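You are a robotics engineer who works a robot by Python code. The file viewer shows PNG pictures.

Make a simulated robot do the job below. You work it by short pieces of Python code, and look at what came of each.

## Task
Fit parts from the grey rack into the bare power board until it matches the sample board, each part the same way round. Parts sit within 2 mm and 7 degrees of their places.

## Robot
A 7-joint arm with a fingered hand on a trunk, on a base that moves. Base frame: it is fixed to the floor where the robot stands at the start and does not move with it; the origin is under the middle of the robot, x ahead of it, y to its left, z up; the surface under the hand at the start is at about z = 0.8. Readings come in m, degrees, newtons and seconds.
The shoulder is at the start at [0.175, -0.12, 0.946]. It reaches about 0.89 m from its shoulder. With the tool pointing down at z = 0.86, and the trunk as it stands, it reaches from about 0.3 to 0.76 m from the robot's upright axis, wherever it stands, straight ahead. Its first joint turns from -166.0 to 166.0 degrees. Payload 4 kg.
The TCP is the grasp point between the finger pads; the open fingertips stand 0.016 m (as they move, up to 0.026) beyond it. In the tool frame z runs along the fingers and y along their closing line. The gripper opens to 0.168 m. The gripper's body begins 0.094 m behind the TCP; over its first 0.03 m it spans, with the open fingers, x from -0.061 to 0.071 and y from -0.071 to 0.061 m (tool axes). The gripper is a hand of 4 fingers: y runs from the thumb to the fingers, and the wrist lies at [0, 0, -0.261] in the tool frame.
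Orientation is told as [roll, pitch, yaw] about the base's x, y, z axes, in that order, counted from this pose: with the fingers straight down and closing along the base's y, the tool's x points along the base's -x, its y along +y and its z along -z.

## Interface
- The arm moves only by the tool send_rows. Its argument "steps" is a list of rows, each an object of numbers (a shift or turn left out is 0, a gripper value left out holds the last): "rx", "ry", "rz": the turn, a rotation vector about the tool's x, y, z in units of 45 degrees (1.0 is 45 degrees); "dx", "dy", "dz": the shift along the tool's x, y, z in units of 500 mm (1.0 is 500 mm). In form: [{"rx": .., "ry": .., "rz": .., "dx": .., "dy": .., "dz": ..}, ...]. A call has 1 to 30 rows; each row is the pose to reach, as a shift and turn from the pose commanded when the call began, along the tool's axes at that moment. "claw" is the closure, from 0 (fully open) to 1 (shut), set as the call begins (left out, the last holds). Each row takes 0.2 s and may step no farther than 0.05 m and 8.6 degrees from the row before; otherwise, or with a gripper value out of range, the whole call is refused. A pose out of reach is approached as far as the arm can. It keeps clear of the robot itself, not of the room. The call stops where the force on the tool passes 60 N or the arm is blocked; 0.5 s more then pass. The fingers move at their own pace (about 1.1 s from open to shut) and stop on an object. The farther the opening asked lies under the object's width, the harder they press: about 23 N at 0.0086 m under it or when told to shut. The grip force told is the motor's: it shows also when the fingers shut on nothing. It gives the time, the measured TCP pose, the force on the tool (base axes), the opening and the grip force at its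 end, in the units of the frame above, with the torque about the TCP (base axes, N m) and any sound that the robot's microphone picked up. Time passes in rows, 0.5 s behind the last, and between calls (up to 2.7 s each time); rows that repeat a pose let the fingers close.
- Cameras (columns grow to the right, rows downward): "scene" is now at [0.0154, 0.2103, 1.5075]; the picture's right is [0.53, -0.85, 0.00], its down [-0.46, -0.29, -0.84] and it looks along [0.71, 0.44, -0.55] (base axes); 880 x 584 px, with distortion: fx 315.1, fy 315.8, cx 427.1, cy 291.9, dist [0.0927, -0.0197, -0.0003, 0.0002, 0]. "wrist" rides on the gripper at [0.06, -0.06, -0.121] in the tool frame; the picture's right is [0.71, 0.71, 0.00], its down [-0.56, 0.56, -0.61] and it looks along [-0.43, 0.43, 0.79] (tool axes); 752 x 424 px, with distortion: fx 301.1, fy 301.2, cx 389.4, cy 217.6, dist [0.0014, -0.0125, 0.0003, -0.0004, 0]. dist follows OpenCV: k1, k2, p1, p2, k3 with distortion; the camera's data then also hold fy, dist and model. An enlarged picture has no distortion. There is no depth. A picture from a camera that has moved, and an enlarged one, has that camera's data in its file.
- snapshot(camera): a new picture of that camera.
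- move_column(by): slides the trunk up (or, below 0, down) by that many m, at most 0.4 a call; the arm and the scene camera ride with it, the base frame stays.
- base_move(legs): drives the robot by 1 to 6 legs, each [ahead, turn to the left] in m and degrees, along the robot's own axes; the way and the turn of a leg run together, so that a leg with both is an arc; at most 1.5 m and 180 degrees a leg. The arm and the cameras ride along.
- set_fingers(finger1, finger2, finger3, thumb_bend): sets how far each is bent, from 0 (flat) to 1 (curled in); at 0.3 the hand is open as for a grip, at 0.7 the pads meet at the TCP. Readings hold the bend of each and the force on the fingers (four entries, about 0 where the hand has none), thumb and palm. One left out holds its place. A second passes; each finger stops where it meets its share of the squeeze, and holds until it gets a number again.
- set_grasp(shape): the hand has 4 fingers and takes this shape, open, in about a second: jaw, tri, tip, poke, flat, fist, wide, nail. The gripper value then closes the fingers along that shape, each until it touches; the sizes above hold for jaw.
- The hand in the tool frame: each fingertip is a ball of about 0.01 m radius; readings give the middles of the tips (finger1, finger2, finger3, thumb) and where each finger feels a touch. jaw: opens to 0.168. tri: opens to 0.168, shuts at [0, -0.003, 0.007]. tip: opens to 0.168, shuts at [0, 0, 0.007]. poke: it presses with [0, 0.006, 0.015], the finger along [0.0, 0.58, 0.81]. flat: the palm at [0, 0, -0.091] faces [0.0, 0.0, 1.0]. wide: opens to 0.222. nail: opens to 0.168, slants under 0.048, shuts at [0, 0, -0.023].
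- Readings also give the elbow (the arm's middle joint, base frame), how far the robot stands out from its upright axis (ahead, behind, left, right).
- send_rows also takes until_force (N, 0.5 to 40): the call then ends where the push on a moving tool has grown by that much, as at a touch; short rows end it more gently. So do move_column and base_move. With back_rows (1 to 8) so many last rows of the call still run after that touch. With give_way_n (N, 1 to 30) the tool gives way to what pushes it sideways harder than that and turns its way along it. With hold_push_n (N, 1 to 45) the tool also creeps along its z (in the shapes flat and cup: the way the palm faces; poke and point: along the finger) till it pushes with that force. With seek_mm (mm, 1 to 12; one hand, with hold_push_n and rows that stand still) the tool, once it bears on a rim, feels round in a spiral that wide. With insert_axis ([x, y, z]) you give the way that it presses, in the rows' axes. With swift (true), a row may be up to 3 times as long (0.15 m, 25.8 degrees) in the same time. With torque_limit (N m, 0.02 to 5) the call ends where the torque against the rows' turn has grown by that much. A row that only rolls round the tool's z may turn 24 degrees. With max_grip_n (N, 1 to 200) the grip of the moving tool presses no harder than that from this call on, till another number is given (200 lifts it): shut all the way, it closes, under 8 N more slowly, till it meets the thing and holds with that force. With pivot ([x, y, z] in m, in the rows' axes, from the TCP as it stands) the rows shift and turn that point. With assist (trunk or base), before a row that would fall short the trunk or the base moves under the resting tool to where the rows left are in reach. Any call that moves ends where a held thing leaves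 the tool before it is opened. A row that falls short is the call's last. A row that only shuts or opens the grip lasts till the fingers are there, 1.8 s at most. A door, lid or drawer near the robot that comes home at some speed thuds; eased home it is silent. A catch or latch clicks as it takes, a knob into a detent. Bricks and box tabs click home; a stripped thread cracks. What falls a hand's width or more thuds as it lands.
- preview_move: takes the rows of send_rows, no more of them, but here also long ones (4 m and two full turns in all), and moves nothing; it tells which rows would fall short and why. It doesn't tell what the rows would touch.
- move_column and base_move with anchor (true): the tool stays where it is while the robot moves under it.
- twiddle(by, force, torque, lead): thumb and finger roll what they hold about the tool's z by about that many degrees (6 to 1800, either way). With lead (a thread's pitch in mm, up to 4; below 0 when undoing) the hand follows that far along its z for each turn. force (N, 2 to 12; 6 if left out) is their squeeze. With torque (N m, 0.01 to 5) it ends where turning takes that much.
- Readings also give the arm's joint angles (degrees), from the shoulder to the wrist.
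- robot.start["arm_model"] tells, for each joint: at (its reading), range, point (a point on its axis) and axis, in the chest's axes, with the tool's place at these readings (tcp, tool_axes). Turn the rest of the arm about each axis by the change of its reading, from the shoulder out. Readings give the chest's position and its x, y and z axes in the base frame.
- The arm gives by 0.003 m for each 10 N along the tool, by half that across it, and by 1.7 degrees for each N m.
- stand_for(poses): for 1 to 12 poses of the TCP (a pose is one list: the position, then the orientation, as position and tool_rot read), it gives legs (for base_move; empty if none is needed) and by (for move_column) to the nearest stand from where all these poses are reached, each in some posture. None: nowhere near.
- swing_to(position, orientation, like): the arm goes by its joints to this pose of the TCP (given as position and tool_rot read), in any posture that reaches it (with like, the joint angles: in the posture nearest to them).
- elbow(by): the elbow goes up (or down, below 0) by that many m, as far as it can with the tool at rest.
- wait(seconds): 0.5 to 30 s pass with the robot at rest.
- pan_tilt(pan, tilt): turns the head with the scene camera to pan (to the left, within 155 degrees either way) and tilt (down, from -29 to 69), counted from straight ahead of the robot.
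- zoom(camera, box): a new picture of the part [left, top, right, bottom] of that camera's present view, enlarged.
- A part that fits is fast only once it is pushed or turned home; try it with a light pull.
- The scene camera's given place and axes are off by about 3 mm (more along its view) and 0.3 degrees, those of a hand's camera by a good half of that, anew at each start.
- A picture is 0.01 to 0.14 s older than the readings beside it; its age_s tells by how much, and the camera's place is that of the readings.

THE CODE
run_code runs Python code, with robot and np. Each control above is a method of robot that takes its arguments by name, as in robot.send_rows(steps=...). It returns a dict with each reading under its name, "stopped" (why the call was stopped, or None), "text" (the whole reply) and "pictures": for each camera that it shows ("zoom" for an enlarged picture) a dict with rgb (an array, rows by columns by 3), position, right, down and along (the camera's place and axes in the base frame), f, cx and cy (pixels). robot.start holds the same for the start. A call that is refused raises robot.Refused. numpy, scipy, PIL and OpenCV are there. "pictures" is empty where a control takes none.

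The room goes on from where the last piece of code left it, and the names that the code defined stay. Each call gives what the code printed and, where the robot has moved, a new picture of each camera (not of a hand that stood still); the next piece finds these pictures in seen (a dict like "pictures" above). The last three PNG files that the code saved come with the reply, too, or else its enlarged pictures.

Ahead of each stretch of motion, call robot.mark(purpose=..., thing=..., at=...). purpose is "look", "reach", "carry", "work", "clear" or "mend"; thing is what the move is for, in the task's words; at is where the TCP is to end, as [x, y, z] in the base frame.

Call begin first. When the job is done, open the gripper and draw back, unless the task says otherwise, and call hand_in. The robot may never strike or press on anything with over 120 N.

Request:
begin()

```text
The code runs in /workdir/runs/start0.
time: 0.0
position: [0.5026, -0.1041, 1.062]
tool_rot: [0.0, 0.0, 0.1]
ft_force: [0.3, 0.1, 0.1]
ft_torque: [0.0, 0.03, 0.01]
finger_gap: 0.1678
gripper_force: 0.1
shape: jaw
bend: [0.3, 0.3, 0.3, 0.3]
finger forces: [0.1, 0.0, 0.0, 0.1, 0.0, 0.0]
fingertips: [[0.0925, 0.0, 0.0073], [0.0002, 0.0933, 0.0064], [-0.093, 0.0001, 0.0071], [-0.0002, -0.0925, 0.0074]]
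joint angles: [46.1, -45.5, 1.7, 88.4, -14.2, 90.0, -76.4]
elbow: [0.2219, -0.1164, 1.288]
trunk travel left (down, up): [-0.51, 0.08]
robot x, y, heading: [0.0029, -0.0025, 0.1]
stands out: [0.608, 0.255, 0.267, 0.267]
chest position: [-0.0001, -0.0002, 1.0261]
chest axes: [[1.0, 0.0, 0.0], [0.0, 1.0, 0.0], [0.0, 0.0, 1.0]]
head pan, tilt: [32.1, 33.2]
at 0 s; pictures: scene, wrist
```

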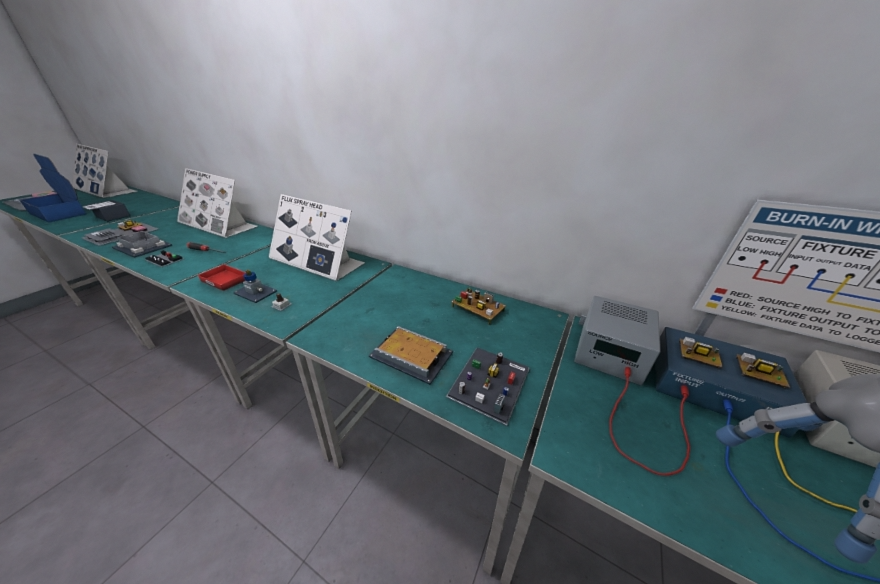

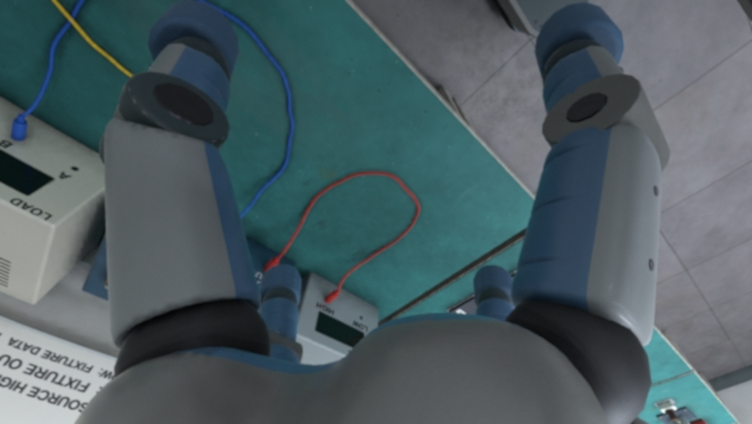

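```python
print({k:(v if k not in('pictures','text') else None) for k,v in robot.start.items()})
from PIL import Image
z=robot.zoom(camera='scene',box=[350,270,560,430])
print({k:v for k,v in z['pictures']['zoom'].items() if k!='rgb'}, z['pictures']['zoom']['rgb'].shape)
print({k:v for k,v in robot.start['pictures']['scene'].items() if k!='rgb'})
print({k:v for k,v in robot.start['pictures']['wrist'].items() if k!='rgb'})
z=robot.zoom(camera='scene',box=[435,340,545,430])
z=robot.zoom(camera='scene',box=[440,275,520,335])
```

```text
{'stopped': None, 'text': None, 'time': 0.0, 'position': [0.5026, -0.1041, 1.062], 'tool_rot': [0.0, 0.0, 0.1], 'ft_force': [0.3, 0.1, 0.1], 'ft_torque': [0.0, 0.03, 0.01], 'finger_gap': 0.1678, 'gripper_force': 0.1, 'shape': 'jaw', 'bend': [0.3, 0.3, 0.3, 0.3], 'finger forces': [0.1, 0.0, 0.0, 0.1, 0.0, 0.0], 'fingertips': [[0.0925, 0.0, 0.0073], [0.0002, 0.0933, 0.0064], [-0.093, 0.0001, 0.0071], [-0.0002, -0.0925, 0.0074]], 'joint angles': [46.1, -45.5, 1.7, 88.4, -14.2, 90.0, -76.4], 'elbow': [0.2219, -0.1164, 1.288], 'trunk travel left (down, up)': [-0.51, 0.08], 'robot x, y, heading': [0.0029, -0.0025, 0.1], 'stands out': [0.608, 0.255, 0.267, 0.267], 'chest position': [-0.0001, -0.0002, 1.0261], 'chest axes': [[1.0, 0.0, 0.0], [0.0, 1.0, 0.0], [0.0, 0.0, 1.0]], 'head pan, tilt': [32.1, 33.2], 'pictures': None, 'arm_model': {'at': [46.12, -45.53, 1.65, 88.38, -14.17, 89.97, -76.42], 'range': [[-164.0, 164.0], [-135.0, 135.0], [-84.0, 118.0], [2.0, 147.0], [-84.0, 84.0], [-115.0, 115.0], [-172.0, 172.0]], 'point': [[0.06, 0.0, -0.1597], [0.1751, -0.1196, -0.0797], [0.1751, -0.1196, 0.0001], [0.2186, -0.1201, 0.2612], [0.4301, -0.1222, 0.297], [0.5029, -0.1047, 0.297], [0.5029, -0.1046, 0.227]], 'axis': [[0.0, 0.0, -1.0], [0.0, 0.0, -1.0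], [0.0102, 0.9999, 0.0], [0.0102, 0.9999, 0.0], [-0.0005, 0.0, -1.0], [-0.235, 0.972, 0.0001], [0.0001, 0.0001, -1.0]], 'slides': [False, False, False, False, False, False, False], 'tcp': [0.5029, -0.1046, 0.0362], 'tool_axes': [[-1.0, -0.0001, -0.0001], [-0.0001, 1.0, 0.0001], [0.0001, 0.0001, -1.0]]}}
{'position': array([0.0154, 0.2103, 1.5075]), 'right': array([ 0.5314, -0.8471,  0.    ]), 'down': array([-0.4636, -0.2909, -0.8369]), 'along': array([ 0.709 ,  0.4448, -0.5473]), 'f': 1162.2, 'cx': 340.0, 'cy': 80.3, 'age_s': 0.041} (580, 880, 3)
{'position': array([0.0154, 0.2103, 1.5075]), 'right': array([ 0.5314, -0.8471,  0.    ]), 'down': array([-0.4636, -0.2909, -0.8369]), 'along': array([ 0.709 ,  0.4448, -0.5473]), 'f': 315.1, 'cx': 427.1, 'cy': 291.9, 'fy': 315.8, 'dist': array([ 0.0927, -0.0197, -0.0003,  0.0002,  0.    ]), 'model': 'radial', 'age_s': 0.041}
{'position': array([ 0.4416, -0.166 ,  1.1838]), 'right': array([-7.075e-01,  7.067e-01,  4.000e-04]), 'down': array([0.5576, 0.558 , 0.6145]), 'along': array([ 0.4341,  0.4349, -0.7889]), 'f': 301.1, 'cx': 389.4, 'cy': 217.6, 'fy': 301.2, 'dist': array([ 0.0014, -0.0125,  0.0003, -0.0004,  0.    ]), 'model': 'radial', 'age_s': 0.036}
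at 0 s; pictures: 002_zoom.png, 003_zoom.png, 004_zoom.png
```

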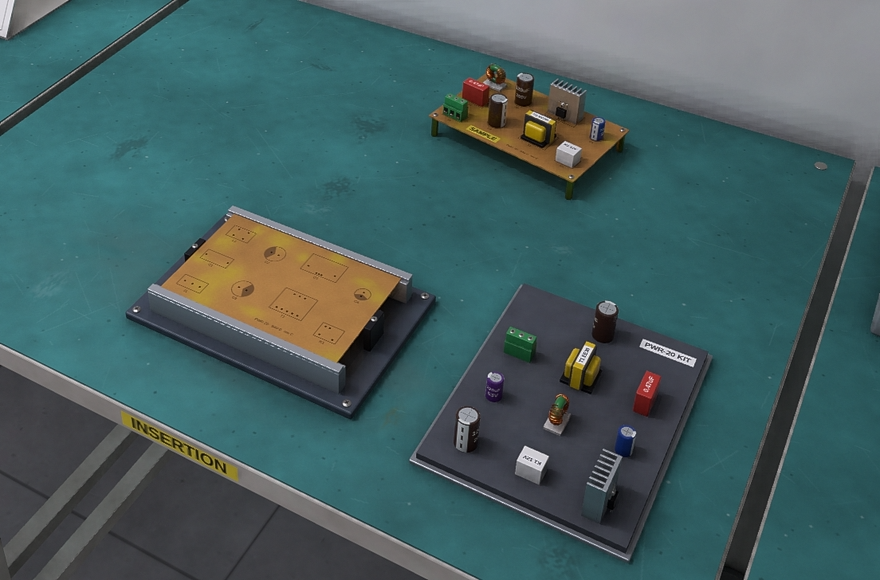

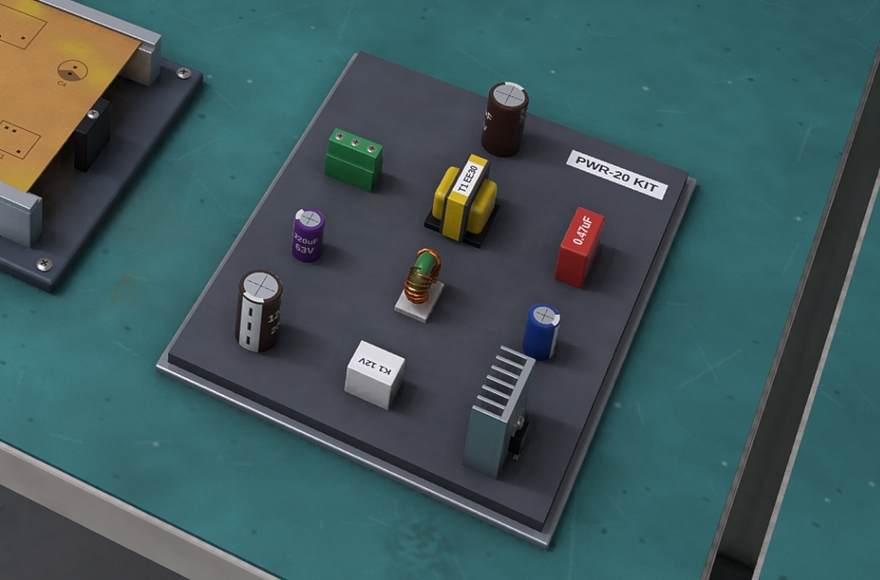

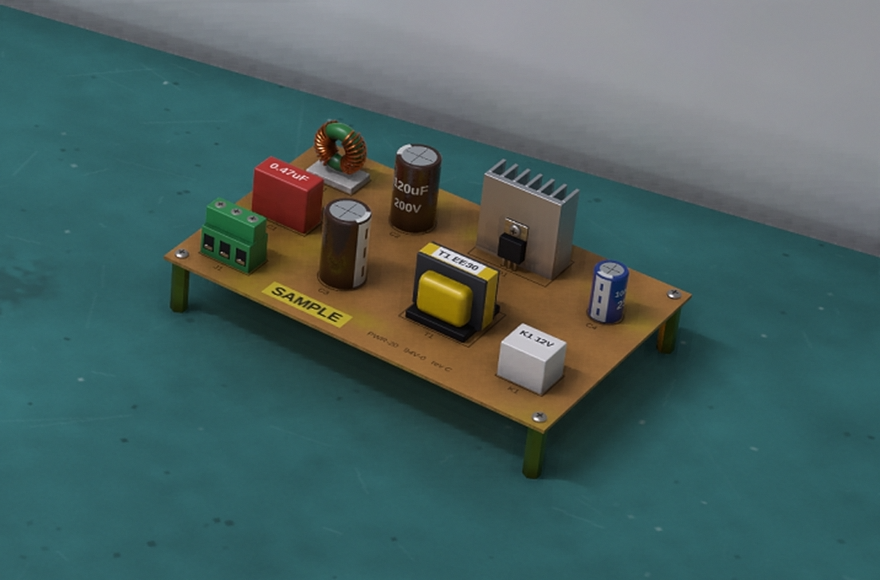

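```python
import cv2
from scipy.spatial.transform import Rotation as Rot
np.set_printoptions(precision=4,suppress=True,linewidth=160)
def ray(p,u,v):
    if 'dist' in p:
        K=np.array([[p['f'],0,p['cx']],[0,p.get('fy',p['f']),p['cy']],[0,0,1]])
        xy=cv2.undistortPointsIter(np.array([[[u,v]]],float),K,np.array(p['dist'],float),None,None,(3,100,1e-9))[0,0]
    else: xy=((u-p['cx'])/p['f'],(v-p['cy'])/p['f'])
    d=xy[0]*np.array(p['right'])+xy[1]*np.array(p['down'])+np.array(p['along'])
    return d/np.linalg.norm(d)
def onz(p,u,v,z):
    d=ray(p,u,v);o=np.array(p['position']);return o+d*(z-o[2])/d[2]
def proj(p,P):
    P=np.atleast_2d(P)-np.array(p['position'])
    c=np.stack([P@p['right'],P@p['down'],P@p['along']],1)
    if 'dist' in p:
        K=np.array([[p['f'],0,p['cx']],[0,p.get('fy',p['f']),p['cy']],[0,0,1]])
        return cv2.projectPoints(c,np.zeros(3),np.zeros(3),K,np.array(p['dist'],float))[0][:,0]
    return np.stack([c[:,0]/c[:,2]*p['f']+p['cx'],c[:,1]/c[:,2]*p['f']+p['cy']],1)
S0=robot.start['pictures']['scene']
Z0=robot.zoom(camera='scene',box=[350,270,560,430])['pictures']['zoom']
for n,(u,v,zz) in dict(edge1=(0,345,.8),edge2=(470,578,.8),fixFL=(126,315,.805),fixFR=(353,413,.805),fixBR=(437,298,.805),rackFL=(411,460,.805),rackFR=(630,560,.805),rackBR=(713,355,.805),rackBL=(522,285,.81),sFL=(435,135,.8),sFR=(569,196,.8),sBR=(620,152,.8),back=(852,158,.8)).items():
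    print(n,onz(Z0,u,v,zz))
for n,(u,v) in dict(e1=(286,342),e2=(520,460),e3=(533,466),e4=(730,583),leg=(490,570)).items(): print(n,onz(S0,u,v,.8 if n!='leg' else 0))
Z0a=robot.zoom(camera='scene',box=[365,315,460,390])['pictures']['zoom']
Z0b=robot.zoom(camera='scene',box=[445,335,535,430])['pictures']['zoom']
Z0c=robot.zoom(camera='scene',box=[440,275,520,335])['pictures']['zoom']
```

```text
edge1 [0.4449 0.8108 0.8   ]
edge2 [0.4606 0.3864 0.8   ]
fixFL [0.523  0.7419 0.805 ]
fixFR [0.5352 0.5246 0.805 ]
fixBR [0.6804 0.5292 0.805 ]
rackFL [0.5204 0.4654 0.805 ]
rackFR [0.5271 0.2995 0.805 ]
rackBR [0.7413 0.3085 0.805 ]
rackBL [0.7288 0.4723 0.81  ]
sFL [0.8965 0.6467 0.8   ]
sFR [0.8765 0.4896 0.8   ]
sBR [0.9704 0.4734 0.8   ]
back [1.0851 0.2715 0.8   ]
e1 [0.4364 1.0161 0.8   ]
e2 [0.464  0.2478 0.8   ]
e3 [0.4669 0.2203 0.8   ]
e4 [ 0.4587 -0.0972  0.8   ]
leg [0.5275 0.2617 0.    ]
at 0 s; pictures: 006_zoom.png, 007_zoom.png, 008_zoom.png
```

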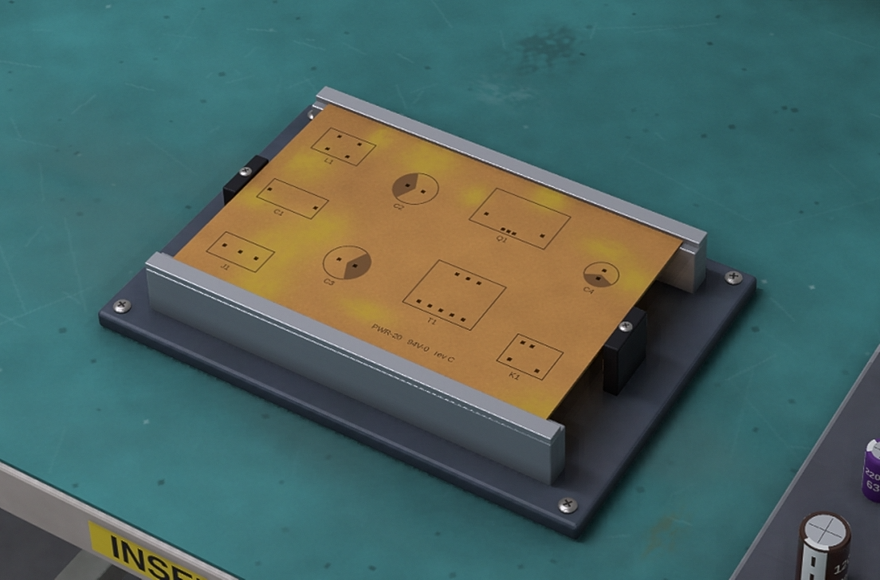

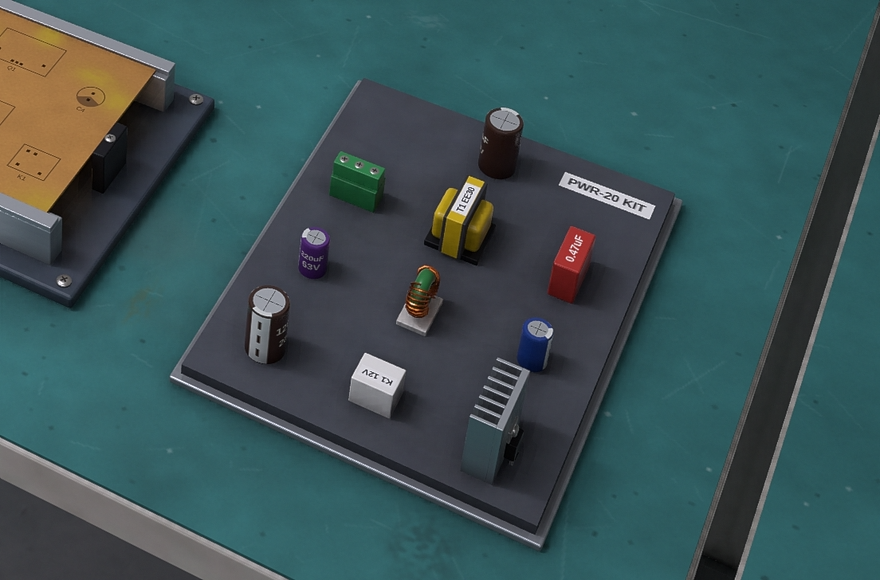

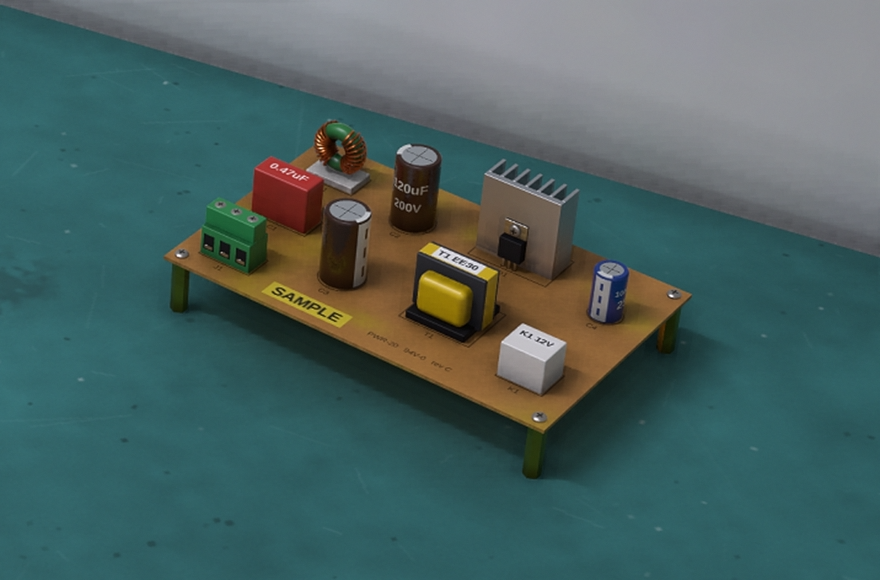

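```python
def show(r,keys=('stopped','time','position','tool_rot','ft_force','ft_torque','finger_gap','gripper_force')):
    print({k:r.get(k) for k in keys})
robot.mark(purpose='reach',thing='parts rack and bare power board',at=[0.60,0.38,1.06])
r=robot.base_move(legs=[[0,78],[0.49,0],[0,-78]])
print(r['text'])
r=robot.pan_tilt(pan=-12,tilt=48)
print(r['text'])
```

```text
time: 9.4
position: [0.6022, 0.3824, 1.0627]
tool_rot: [0.0, 0.0, 1.6]
ft_force: [0.7, -0.5, 0.5]
ft_torque: [-0.01, 0.02, -0.04]
finger_gap: 0.1678
gripper_force: 0.1
shape: jaw
bend: [0.3, 0.3, 0.3, 0.3]
finger forces: [0.0, 0.1, 0.0, 0.0, 0.0, 0.0]
fingertips: [[0.0925, 0.0, 0.0073], [0.0002, 0.0933, 0.0064], [-0.093, 0.0001, 0.0071], [-0.0002, -0.0925, 0.0074]]
joint angles: [45.9, -45.2, 1.5, 88.5, -14.2, 90.0, -76.5]
elbow: [0.3169, 0.3576, 1.2851]
trunk travel left (down, up): [-0.51, 0.08]
robot x, y, heading: [0.0982, 0.4717, 1.6]
stands out: [0.608, 0.255, 0.267, 0.267]
chest position: [0.0961, 0.4726, 1.0265]
chest axes: [[0.9996, 0.0276, 0.0], [-0.0276, 0.9996, 0.0001], [0.0, -0.0001, 1.0]]
head pan, tilt: [32.1, 33.2]
time: 11.0
position: [0.6023, 0.3826, 1.0627]
tool_rot: [0.0, 0.0, 1.6]
ft_force: [0.6, -0.1, 0.2]
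ft_torque: [0.03, 0.01, 0.0]
finger_gap: 0.1678
gripper_force: 0.1
shape: jaw
bend: [0.3, 0.3, 0.3, 0.3]
finger forces: [0.0, 0.0, 0.0, 0.0, 0.1, 0.0]
fingertips: [[0.0925, 0.0, 0.0073], [0.0002, 0.0933, 0.0064], [-0.093, 0.0001, 0.0071], [-0.0002, -0.0925, 0.0074]]
joint angles: [46.0, -45.2, 1.6, 88.4, -14.2, 90.0, -76.5]
elbow: [0.3198, 0.3615, 1.2877]
trunk travel left (down, up): [-0.51, 0.08]
robot x, y, heading: [0.0982, 0.4717, 1.6]
stands out: [0.608, 0.255, 0.267, 0.267]
chest position: [0.0961, 0.4727, 1.0265]
chest axes: [[0.9996, 0.0277, 0.0], [-0.0277, 0.9996, 0.0], [0.0, 0.0, 1.0]]
head pan, tilt: [-12.0, 48.1]
at 11 s; pictures: scene, wrist
```

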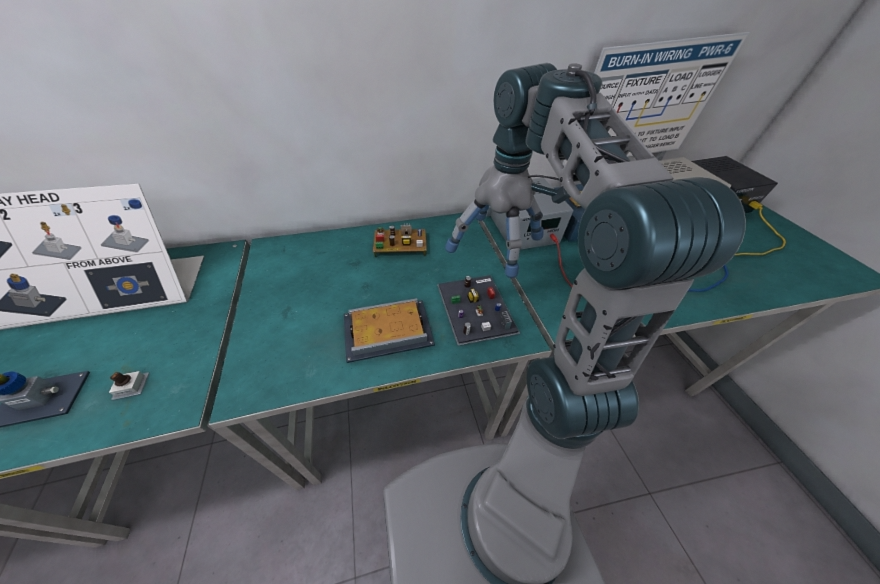

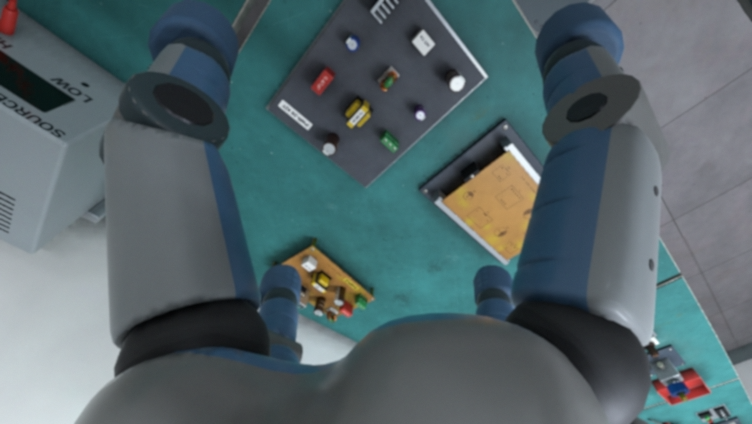

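```python
def zm(cam,box): return robot.zoom(camera=cam,box=list(box))['pictures']['zoom']
def save(p,name): Image.fromarray(p['rgb'] if isinstance(p,dict) else p).save(name)
S1=seen['scene'];W1=seen['wrist']
Z1a=zm('scene',[335,290,445,365]);Z1b=zm('scene',[420,268,540,350]);Z1c=zm('scene',[365,215,435,262])
for p in (Z1a,Z1b,Z1c): print({k:v for k,v in p.items() if k!='rgb'},p['rgb'].shape)
```

```text
{'position': array([0.1094, 0.6202, 1.4856]), 'right': array([-0.1816, -0.9834,  0.    ]), 'down': array([-0.7319,  0.1351, -0.6679]), 'along': array([ 0.6568, -0.1212, -0.7443]), 'f': 2456.0, 'cx': 726.2, 'cy': 14.7, 'age_s': 0.047} (580, 880, 3)
{'position': array([0.1094, 0.6202, 1.4856]), 'right': array([-0.1816, -0.9834,  0.    ]), 'down': array([-0.7319,  0.1351, -0.6679]), 'along': array([ 0.6568, -0.1212, -0.7443]), 'f': 2239.0, 'cx': 68.5, 'cy': 169.4, 'age_s': 0.047} (580, 880, 3)
{'position': array([0.1094, 0.6202, 1.4856]), 'right': array([-0.1816, -0.9834,  0.    ]), 'down': array([-0.7319,  0.1351, -0.6679]), 'along': array([ 0.6568, -0.1212, -0.7443]), 'f': 3926.4, 'cx': 776.0, 'cy': 950.4, 'age_s': 0.047} (580, 880, 3)
at 11 s; pictures: 012_zoom.png, 013_zoom.png, 014_zoom.png
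```

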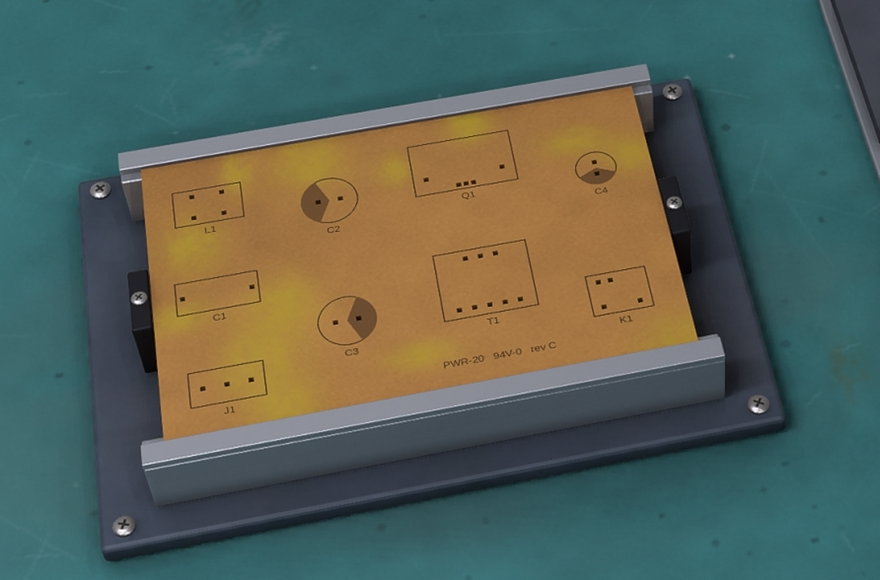

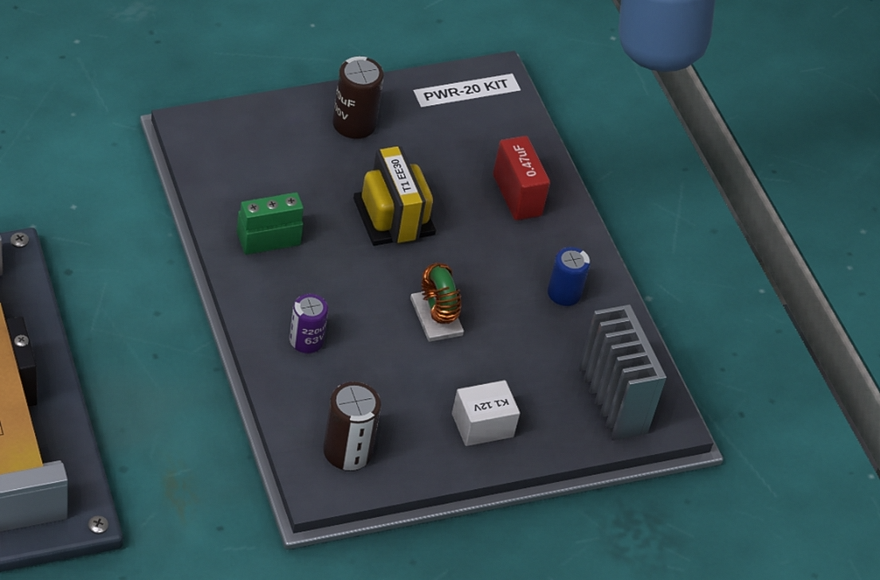

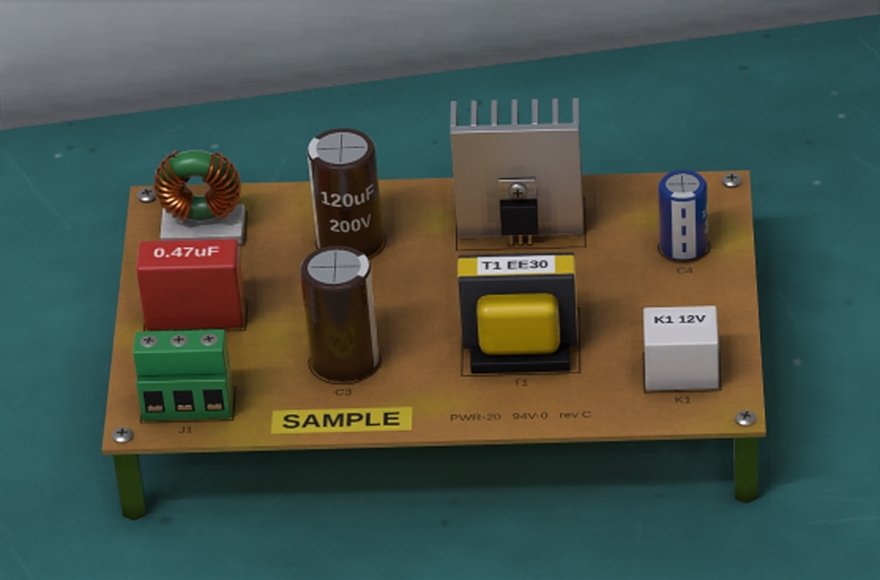

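```python
W1a=zm('wrist',[410,110,560,270]);W1b=zm('wrist',[265,0,495,190]);W1c=zm('wrist',[270,230,385,330])
for p in (W1a,W1b,W1c): print({k:v for k,v in p.items() if k!='rgb'},p['rgb'].shape)
```

```text
{'position': array([0.5429, 0.3204, 1.1841]), 'right': array([-0.7259,  0.6877, -0.0007]), 'down': array([0.5421, 0.5728, 0.6149]), 'along': array([ 0.4232,  0.4461, -0.7887]), 'f': 790.1, 'cx': 124.4, 'cy': 283.0, 'age_s': 0.043} (421, 752, 3)
{'position': array([0.5429, 0.3204, 1.1841]), 'right': array([-0.7259,  0.6877, -0.0007]), 'down': array([0.5421, 0.5728, 0.6149]), 'along': array([ 0.4232,  0.4461, -0.7887]), 'f': 662.6, 'cx': 396.6, 'cy': 481.2, 'age_s': 0.043} (421, 752, 3)
{'position': array([0.5429, 0.3204, 1.1841]), 'right': array([-0.7259,  0.6877, -0.0007]), 'down': array([0.5421, 0.5728, 0.6149]), 'along': array([ 0.4232,  0.4461, -0.7887]), 'f': 1266.8, 'cx': 636.3, 'cy': -52.3, 'age_s': 0.043} (421, 752, 3)
at 11 s; pictures: 015_zoom.png, 016_zoom.png, 017_zoom.png
```

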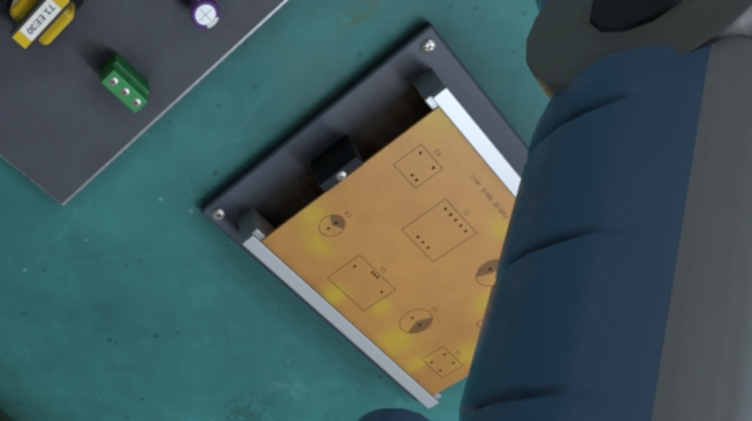

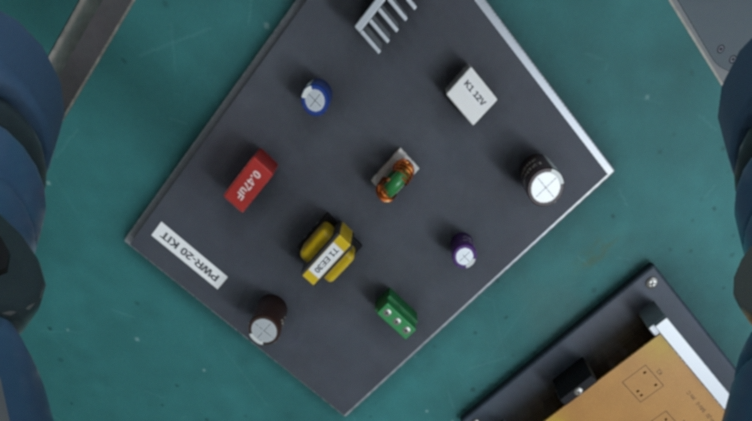

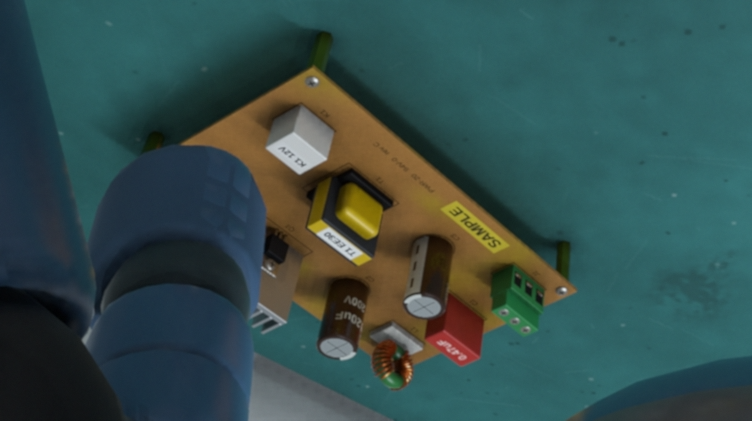

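```python
def tri(obs):
    A=np.zeros((3,3));b=np.zeros(3)
    for p,u,v in obs:
        d=ray(p,u,v);M=np.eye(3)-np.outer(d,d);A+=M;b+=M@np.array(p['position'])
    X=np.linalg.solve(A,b)
    res=[np.linalg.norm(np.cross(ray(p,u,v),X-p['position']))*1000 for p,u,v in obs]
    return X,np.round(res,2)
def ortho(p,c,z,half,res):
    hx,hy=half if np.ndim(half) else (half,half)
    xs=c[0]+np.arange(hx,-hx,-res);ys=c[1]+np.arange(hy,-hy,-res)
    X,Y=np.meshgrid(xs,ys,indexing='ij')
    uv=proj(p,np.stack([X.ravel(),Y.ravel(),np.full(X.size,z)],1)).reshape(X.shape+(2,)).astype(np.float32)
    return cv2.remap(p['rgb'],uv[...,0],uv[...,1],cv2.INTER_CUBIC)
def blob(p,u,v,r=5):
    g=p['rgb'].astype(float)[...,0]
    for it in range(3):
        u0,v0=int(round(u)),int(round(v))
        w=g[v0-r:v0+r+1,u0-r:u0+r+1]
        bg=np.percentile(w,65);m=np.clip(bg-w-0.25*(bg-w.min()),0,None)
        yy,xx=np.mgrid[-r:r+1,-r:r+1]
        u=u0+(m*xx).sum()/m.sum();v=v0+(m*yy).sum()/m.sum()
    return u,v
H1=dict(L1=[(192,197),(221,192),(194,218),(224,212)],C1=[(182,299),(251,287)],J1=[(202,389),(227,384),(251,380)],C2=[(318,202),(340,198)],C3=[(335,322),(358,318)],
 Q1=[(426,180),(502,167)],T1=[(465,258),(480,256),(495,253),(459,310),(474,307),(490,304),(505,302),(520,299)],C4=[(594,162),(597,173)],K1=[(598,282),(610,280),(604,307),(640,300)])
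H1={k:[blob(Z1a,*q,r=4) for q in v] for k,v in H1.items()}
W1d=zm('wrist',[435,140,545,225]);W1e=zm('wrist',[435,190,545,270])
for nm,a,b,c in [('K1 fr',(640,300),(420,153),(537,371)),('K1 fl',(604,307),(434,168),(510,358)),('Q1 l',(426,180),(381,292),(486,213)),('Q1 r',(502,167),(354,266),(542,236)),('C4',(594,162),(329,228),(604,270))]:
    a=blob(Z1a,*a,r=4);b=blob(W1a,*b,r=3);c=blob(Z0a,*c,r=4)
    print(nm,tri([(Z1a,*a),(W1a,*b)]),tri([(Z1a,*a),(Z0a,*c)]),tri([(W1a,*b),(Z0a,*c)]))
```

```text
K1 fr (array([0.5686, 0.563 , 0.831 ]), array([1.38, 1.38])) (array([0.5674, 0.564 , 0.8345]), array([0.09, 0.09])) (array([0.5679, 0.5631, 0.8323]), array([1.86, 1.86]))
K1 fl (array([0.5681, 0.5749, 0.8311]), array([1.34, 1.34])) (array([0.5669, 0.5759, 0.8345]), array([0.09, 0.09])) (array([0.5675, 0.5751, 0.8323]), array([1.82, 1.82]))
Q1 l (array([0.631 , 0.6265, 0.8308]), array([0.98, 0.98])) (array([0.6287, 0.627 , 0.8349]), array([0.09, 0.09])) (array([0.6308, 0.6276, 0.8309]), array([1.64, 1.64]))
Q1 r (array([0.6321, 0.6006, 0.8305]), array([1.1, 1.1])) (array([0.6299, 0.6013, 0.8346]), array([0.07, 0.07])) (array([0.6317, 0.6014, 0.831 ]), array([1.74, 1.74]))
C4 (array([0.6283, 0.5694, 0.8305]), array([1.2, 1.2])) (array([0.6262, 0.5703, 0.8346]), array([0.08, 0.08])) (array([0.6277, 0.57  , 0.8314]), array([1.84, 1.84]))
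at 11 s; pictures: 018_zoom.png, 019_zoom.png
```

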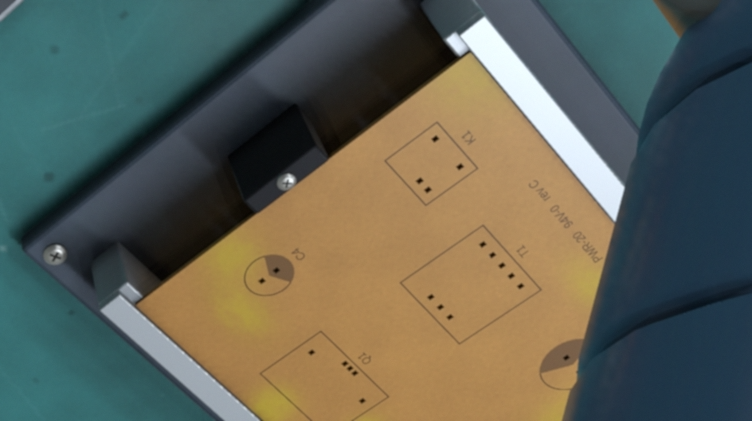

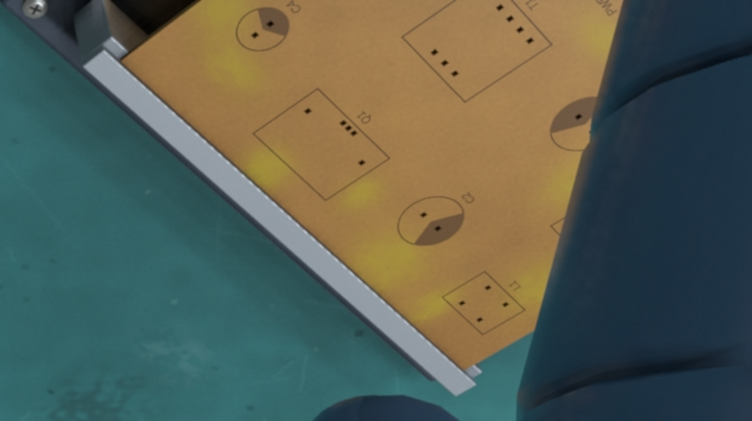

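```python
zb=0.832
o=ortho(Z1a,(0.60,0.635),zb,(0.07,0.10),0.0002);save(o,'ob.png')
for k,v in H1.items(): print(k,np.array([onz(Z1a,*q,zb)[:2] for q in v]).round(4).tolist())
Z1d=zm('scene',[445,272,505,312]);Z1e=zm('scene',[450,298,520,340])
save(Z1d,'a.png');save(Z1e,'b.png')
```

```text
L1 [[0.6381, 0.705], [0.6385, 0.6951], [0.6291, 0.7047], [0.6295, 0.6947]]
C1 [[0.5966, 0.7095], [0.5974, 0.6872]]
J1 [[0.5608, 0.7045], [0.5611, 0.697], [0.5614, 0.6894]]
C2 [[0.6283, 0.6635], [0.6285, 0.6561]]
C3 [[0.5784, 0.6615], [0.5787, 0.6541]]
Q1 [[0.6312, 0.627], [0.6321, 0.6012]]
T1 [[0.5961, 0.6176], [0.5963, 0.6127], [0.5965, 0.6077], [0.576, 0.6218], [0.5762, 0.6169], [0.5764, 0.6119], [0.5765, 0.6069], [0.5768, 0.6019]]
C4 [[0.6284, 0.5701], [0.6234, 0.5699]]
K1 [[0.5788, 0.5761], [0.5789, 0.5721], [0.5688, 0.5757], [0.5693, 0.5638]]
at 11 s; pictures: ob.png, a.png, b.png
```

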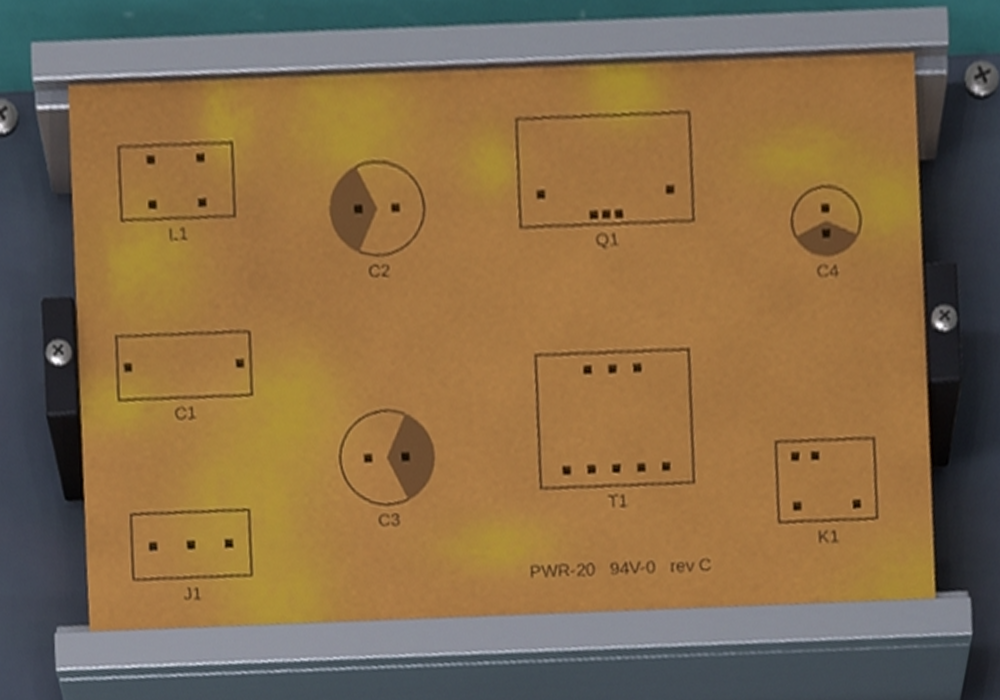

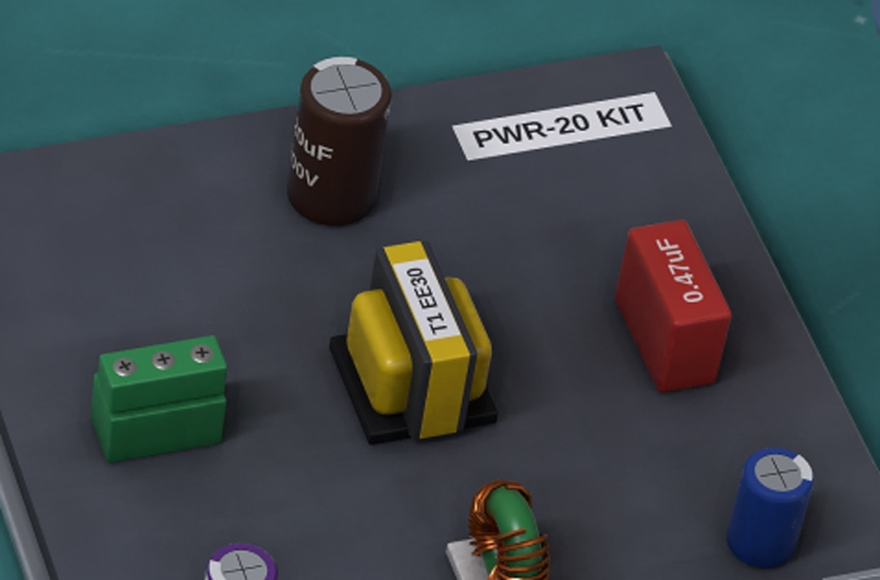

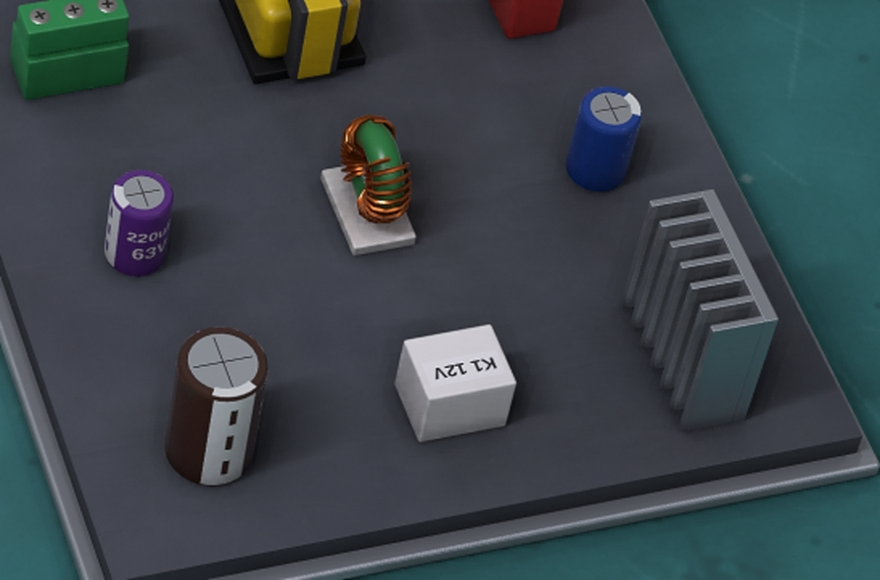

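```python
W1f=zm('wrist',[300,60,425,165]);W1g=zm('wrist',[330,0,475,100])
def crop(p,box,s):
    l,t,r,b=box
    im=cv2.resize(p['rgb'][t:b,l:r],None,fx=s,fy=s,interpolation=cv2.INTER_CUBIC)
    q=dict(p);q['rgb']=im;q['f']=p['f']*s;q['cx']=(p['cx']-l+.5)*s-.5;q['cy']=(p['cy']-t+.5)*s-.5
    return q
Z0d=crop(Z0b,(230,90,630,490),2.4);save(Z0d,'a.png');save(W1f,'b.png');save(W1g,'c.png')
```

```text
at 11 s; pictures: a.png, b.png, c.png
```

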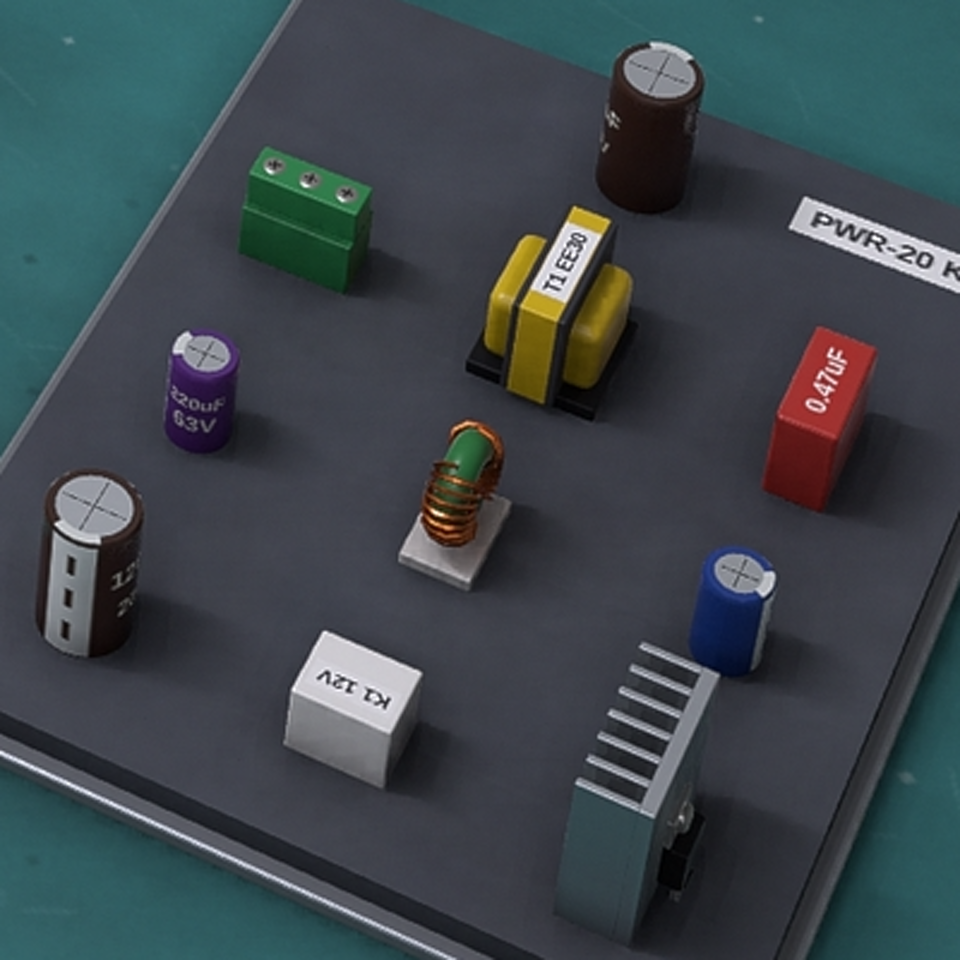

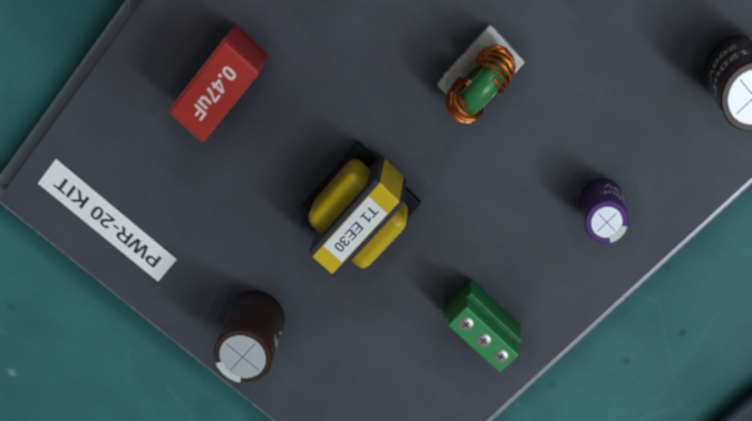

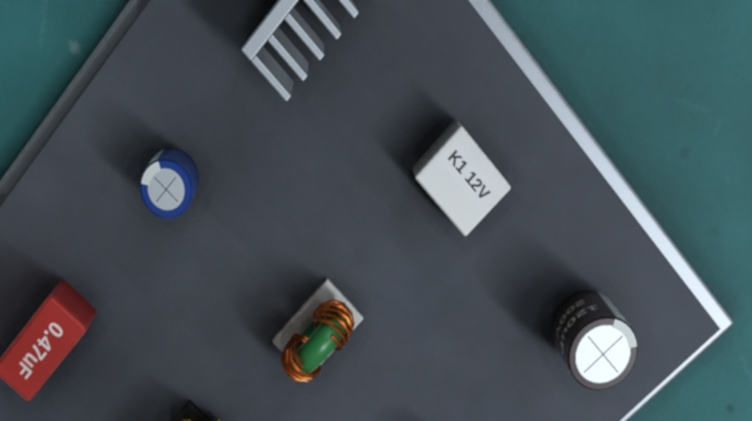

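```python
pts={
'brownA top':[(Z0d,659,71),(Z1d,346,89),(W1f,241,357)],
'brownB top':[(Z0d,95,507),(Z1e,222,361),(W1g,602,354)],
'blue top':[(Z0d,740,573),(Z1e,613,108),(W1g,166,189)],
'purple top':[(Z0d,207,353),(Z1e,144,191),(W1f,607,222)],
'J s1':[(Z0d,274,165),(Z1d,124,366),(W1f,502,356)],
'J s2':[(Z0d,309,179),(Z1d,163,359.5),(W1f,484.5,340.5)],
'J s3':[(Z0d,346,193),(Z1d,202,353),(W1f,467,324)],
'K top FL':[(Z0d,291,693),(Z1e,424,398),(W1g,511,188)],
'K top FR':[(Z0d,389,735),(Z1e,516,383),(W1g,457,121)],
'K top BR':[(Z0d,423,671),(Z1e,491,324),(W1g,416,176)],
'K top BL':[(Z0d,327,631),(Z1e,403,339),(W1g,466,236)],
'K bot FL':[(Z0d,286,744),(Z1e,418,441)],
'K bot FR':[(Z0d,384,787),(Z1e,507,426)],
'C1 top FL':[(Z0d,777,418),(Z1d,673,324),(W1f,268,57)],
'C1 top FR':[(Z0d,837,440),(Z1d,731,315),(W1f,235,27)],
'C1 top BR':[(Z0d,878,345),(Z1d,686,220),(W1f,170,112)],
'C1 top BL':[(Z0d,819,326),(Z1d,629,228),(W1f,203,141)],
'C1 bot FL':[(Z0d,764,488),(Z1d,660,392)],
'C1 bot FR':[(Z0d,821,511),(Z1d,715,382)],
'T lab FL':[(Z0d,531,288),(Z1d,425,341),(W1f,389,213)],
'T lab BR':[(Z0d,599,235),(Z1d,426,258),(W1f,324,245)],
'T base FL':[(Z0d,467,362),(Z1d,369,432)],
'T base FR':[(Z0d,595,410),(Z1d,496,412)],
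'T top BL':[(Z0d,575,207),(Z1d,385,247),(W1f,332,273)],
'T top BR':[(Z0d,606,217),(Z1d,421,241),(W1f,313,256)],
'L base FL':[(Z0d,399,557),(Z1e,353,249),(W1g,363,319)],
'L base FR':[(Z0d,470,584),(Z1e,415,238),(W1g,328,279)],
'Q top FL':[(Z0d,576,781),(Z1e,711,330)],
'Q top FR':[(Z0d,653,815),(Z1e,777,320)],
'Q top BR':[(Z0d,719,674),(Z1e,713,190),(W1g,242,50)],
'Q top BL':[(Z0d,642,643),(Z1e,650,201),(W1g,287,100)],
'Q bot FL':[(Z0d,556,910),(Z1e,683,430)],
'Q bot FR':[(Z0d,631,944),(Z1e,747,420)],
}
for k,v in pts.items():
    print(k,*tri(v[:2]),'|',*(tri(v[1:]) if len(v)>2 else ''))
```

```text
brownA top [0.7064 0.3906 0.8436] [0.14 0.14] | [0.711  0.3877 0.8368] [1.37 1.37]
brownB top [0.5502 0.4359 0.8426] [0.22 0.22] | [0.5506 0.434  0.8403] [1.83 1.83]
blue top [0.6051 0.3346 0.8336] [0.11 0.11] | [0.6064 0.3318 0.8304] [1.92 1.92]
purple top [0.6013 0.4377 0.8337] [0.16 0.16] | [0.6024 0.4359 0.8305] [1.62 1.62]
J s1 [0.6522 0.4478 0.8337] [0.15 0.15] | [0.6541 0.4459 0.8297] [1.57 1.57]
J s2 [0.6522 0.4403 0.8341] [0.17 0.17] | [0.6545 0.4383 0.8296] [1.5 1.5]
J s3 [0.6526 0.4326 0.834 ] [0.11 0.11] | [0.6547 0.4305 0.8296] [1.55 1.55]
K top FL [0.5453 0.3936 0.8257] [0.49 0.49] | [0.5446 0.3915 0.825 ] [2.32 2.32]
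K top FR [0.5445 0.3749 0.8276] [0.27 0.27] | [0.5454 0.3716 0.824 ] [2.55 2.55]
K top BR [0.5596 0.3753 0.8279] [0.01 0.01] | [0.56   0.3729 0.8253] [1.99 1.99]
K top BL [0.5599 0.3936 0.8266] [0.18 0.18] | [0.5595 0.3918 0.8254] [2. 2.]
K bot FL [0.5446 0.3933 0.8124] [0.06 0.06] |
K bot FR [0.5444 0.3746 0.8133] [0.13 0.13] |
C1 top FL [0.6452 0.342  0.8315] [0.28 0.28] | [0.6415 0.3397 0.8326] [4.02 4.02]
C1 top FR [0.6451 0.3306 0.8323] [0.07 0.07] | [0.6417 0.3285 0.833 ] [3.59 3.59]
C1 top BR [0.6696 0.3317 0.8337] [0.32 0.32] | [0.672  0.3285 0.8285] [1.78 1.78]
C1 top BL [0.6699 0.343  0.8326] [0.13 0.13] | [0.6717 0.34   0.8285] [2.05 2.05]
C1 bot FL [0.6448 0.3418 0.8126] [0.04 0.04] |
C1 bot FR [0.6448 0.3307 0.8131] [0.02 0.02] |
T lab FL [0.6452 0.3915 0.8374] [0.03 0.03] | [0.6464 0.3893 0.8339] [1.82 1.82]
T lab BR [0.665  0.3857 0.8377] [0.24 0.24] | [0.6676 0.3829 0.8328] [1.88 1.88]
T base FL [0.6428 0.4007 0.8148] [0.51 0.51] |
T base FR [0.6438 0.3753 0.8149] [0.01 0.01] |
T top BL [0.6695 0.3924 0.8373] [0.13 0.13] | [0.672  0.39   0.8328] [1.6 1.6]
T top BR [0.6683 0.3859 0.8392] [0.04 0.04] | [0.6723 0.3827 0.8327] [1.66 1.66]
L base FL [0.5928 0.3928 0.814 ] [0.39 0.39] | [0.5936 0.3906 0.8114] [1.83 1.83]
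L base FR [0.5932 0.3792 0.8144] [0.12 0.12] | [0.5938 0.3768 0.8117] [1.99 1.99]
Q top FL [0.5375 0.34   0.8466] [0.04 0.04] |
Q top FR [0.5373 0.3265 0.8471] [0.13 0.13] |
Q top BR [0.5708 0.3275 0.8469] [0.01 0.01] | [0.5713 0.3248 0.8445] [2.01 2.01]
Q top BL [0.5702 0.3411 0.8468] [0.18 0.18] | [0.5706 0.3385 0.8447] [2.08 2.08]
Q bot FL [0.5373 0.3395 0.8128] [0.12 0.12] |
Q bot FR [0.537  0.326  0.8135] [0.28 0.28] |
at 11 s; pictures: none, as the robot has not moved
```

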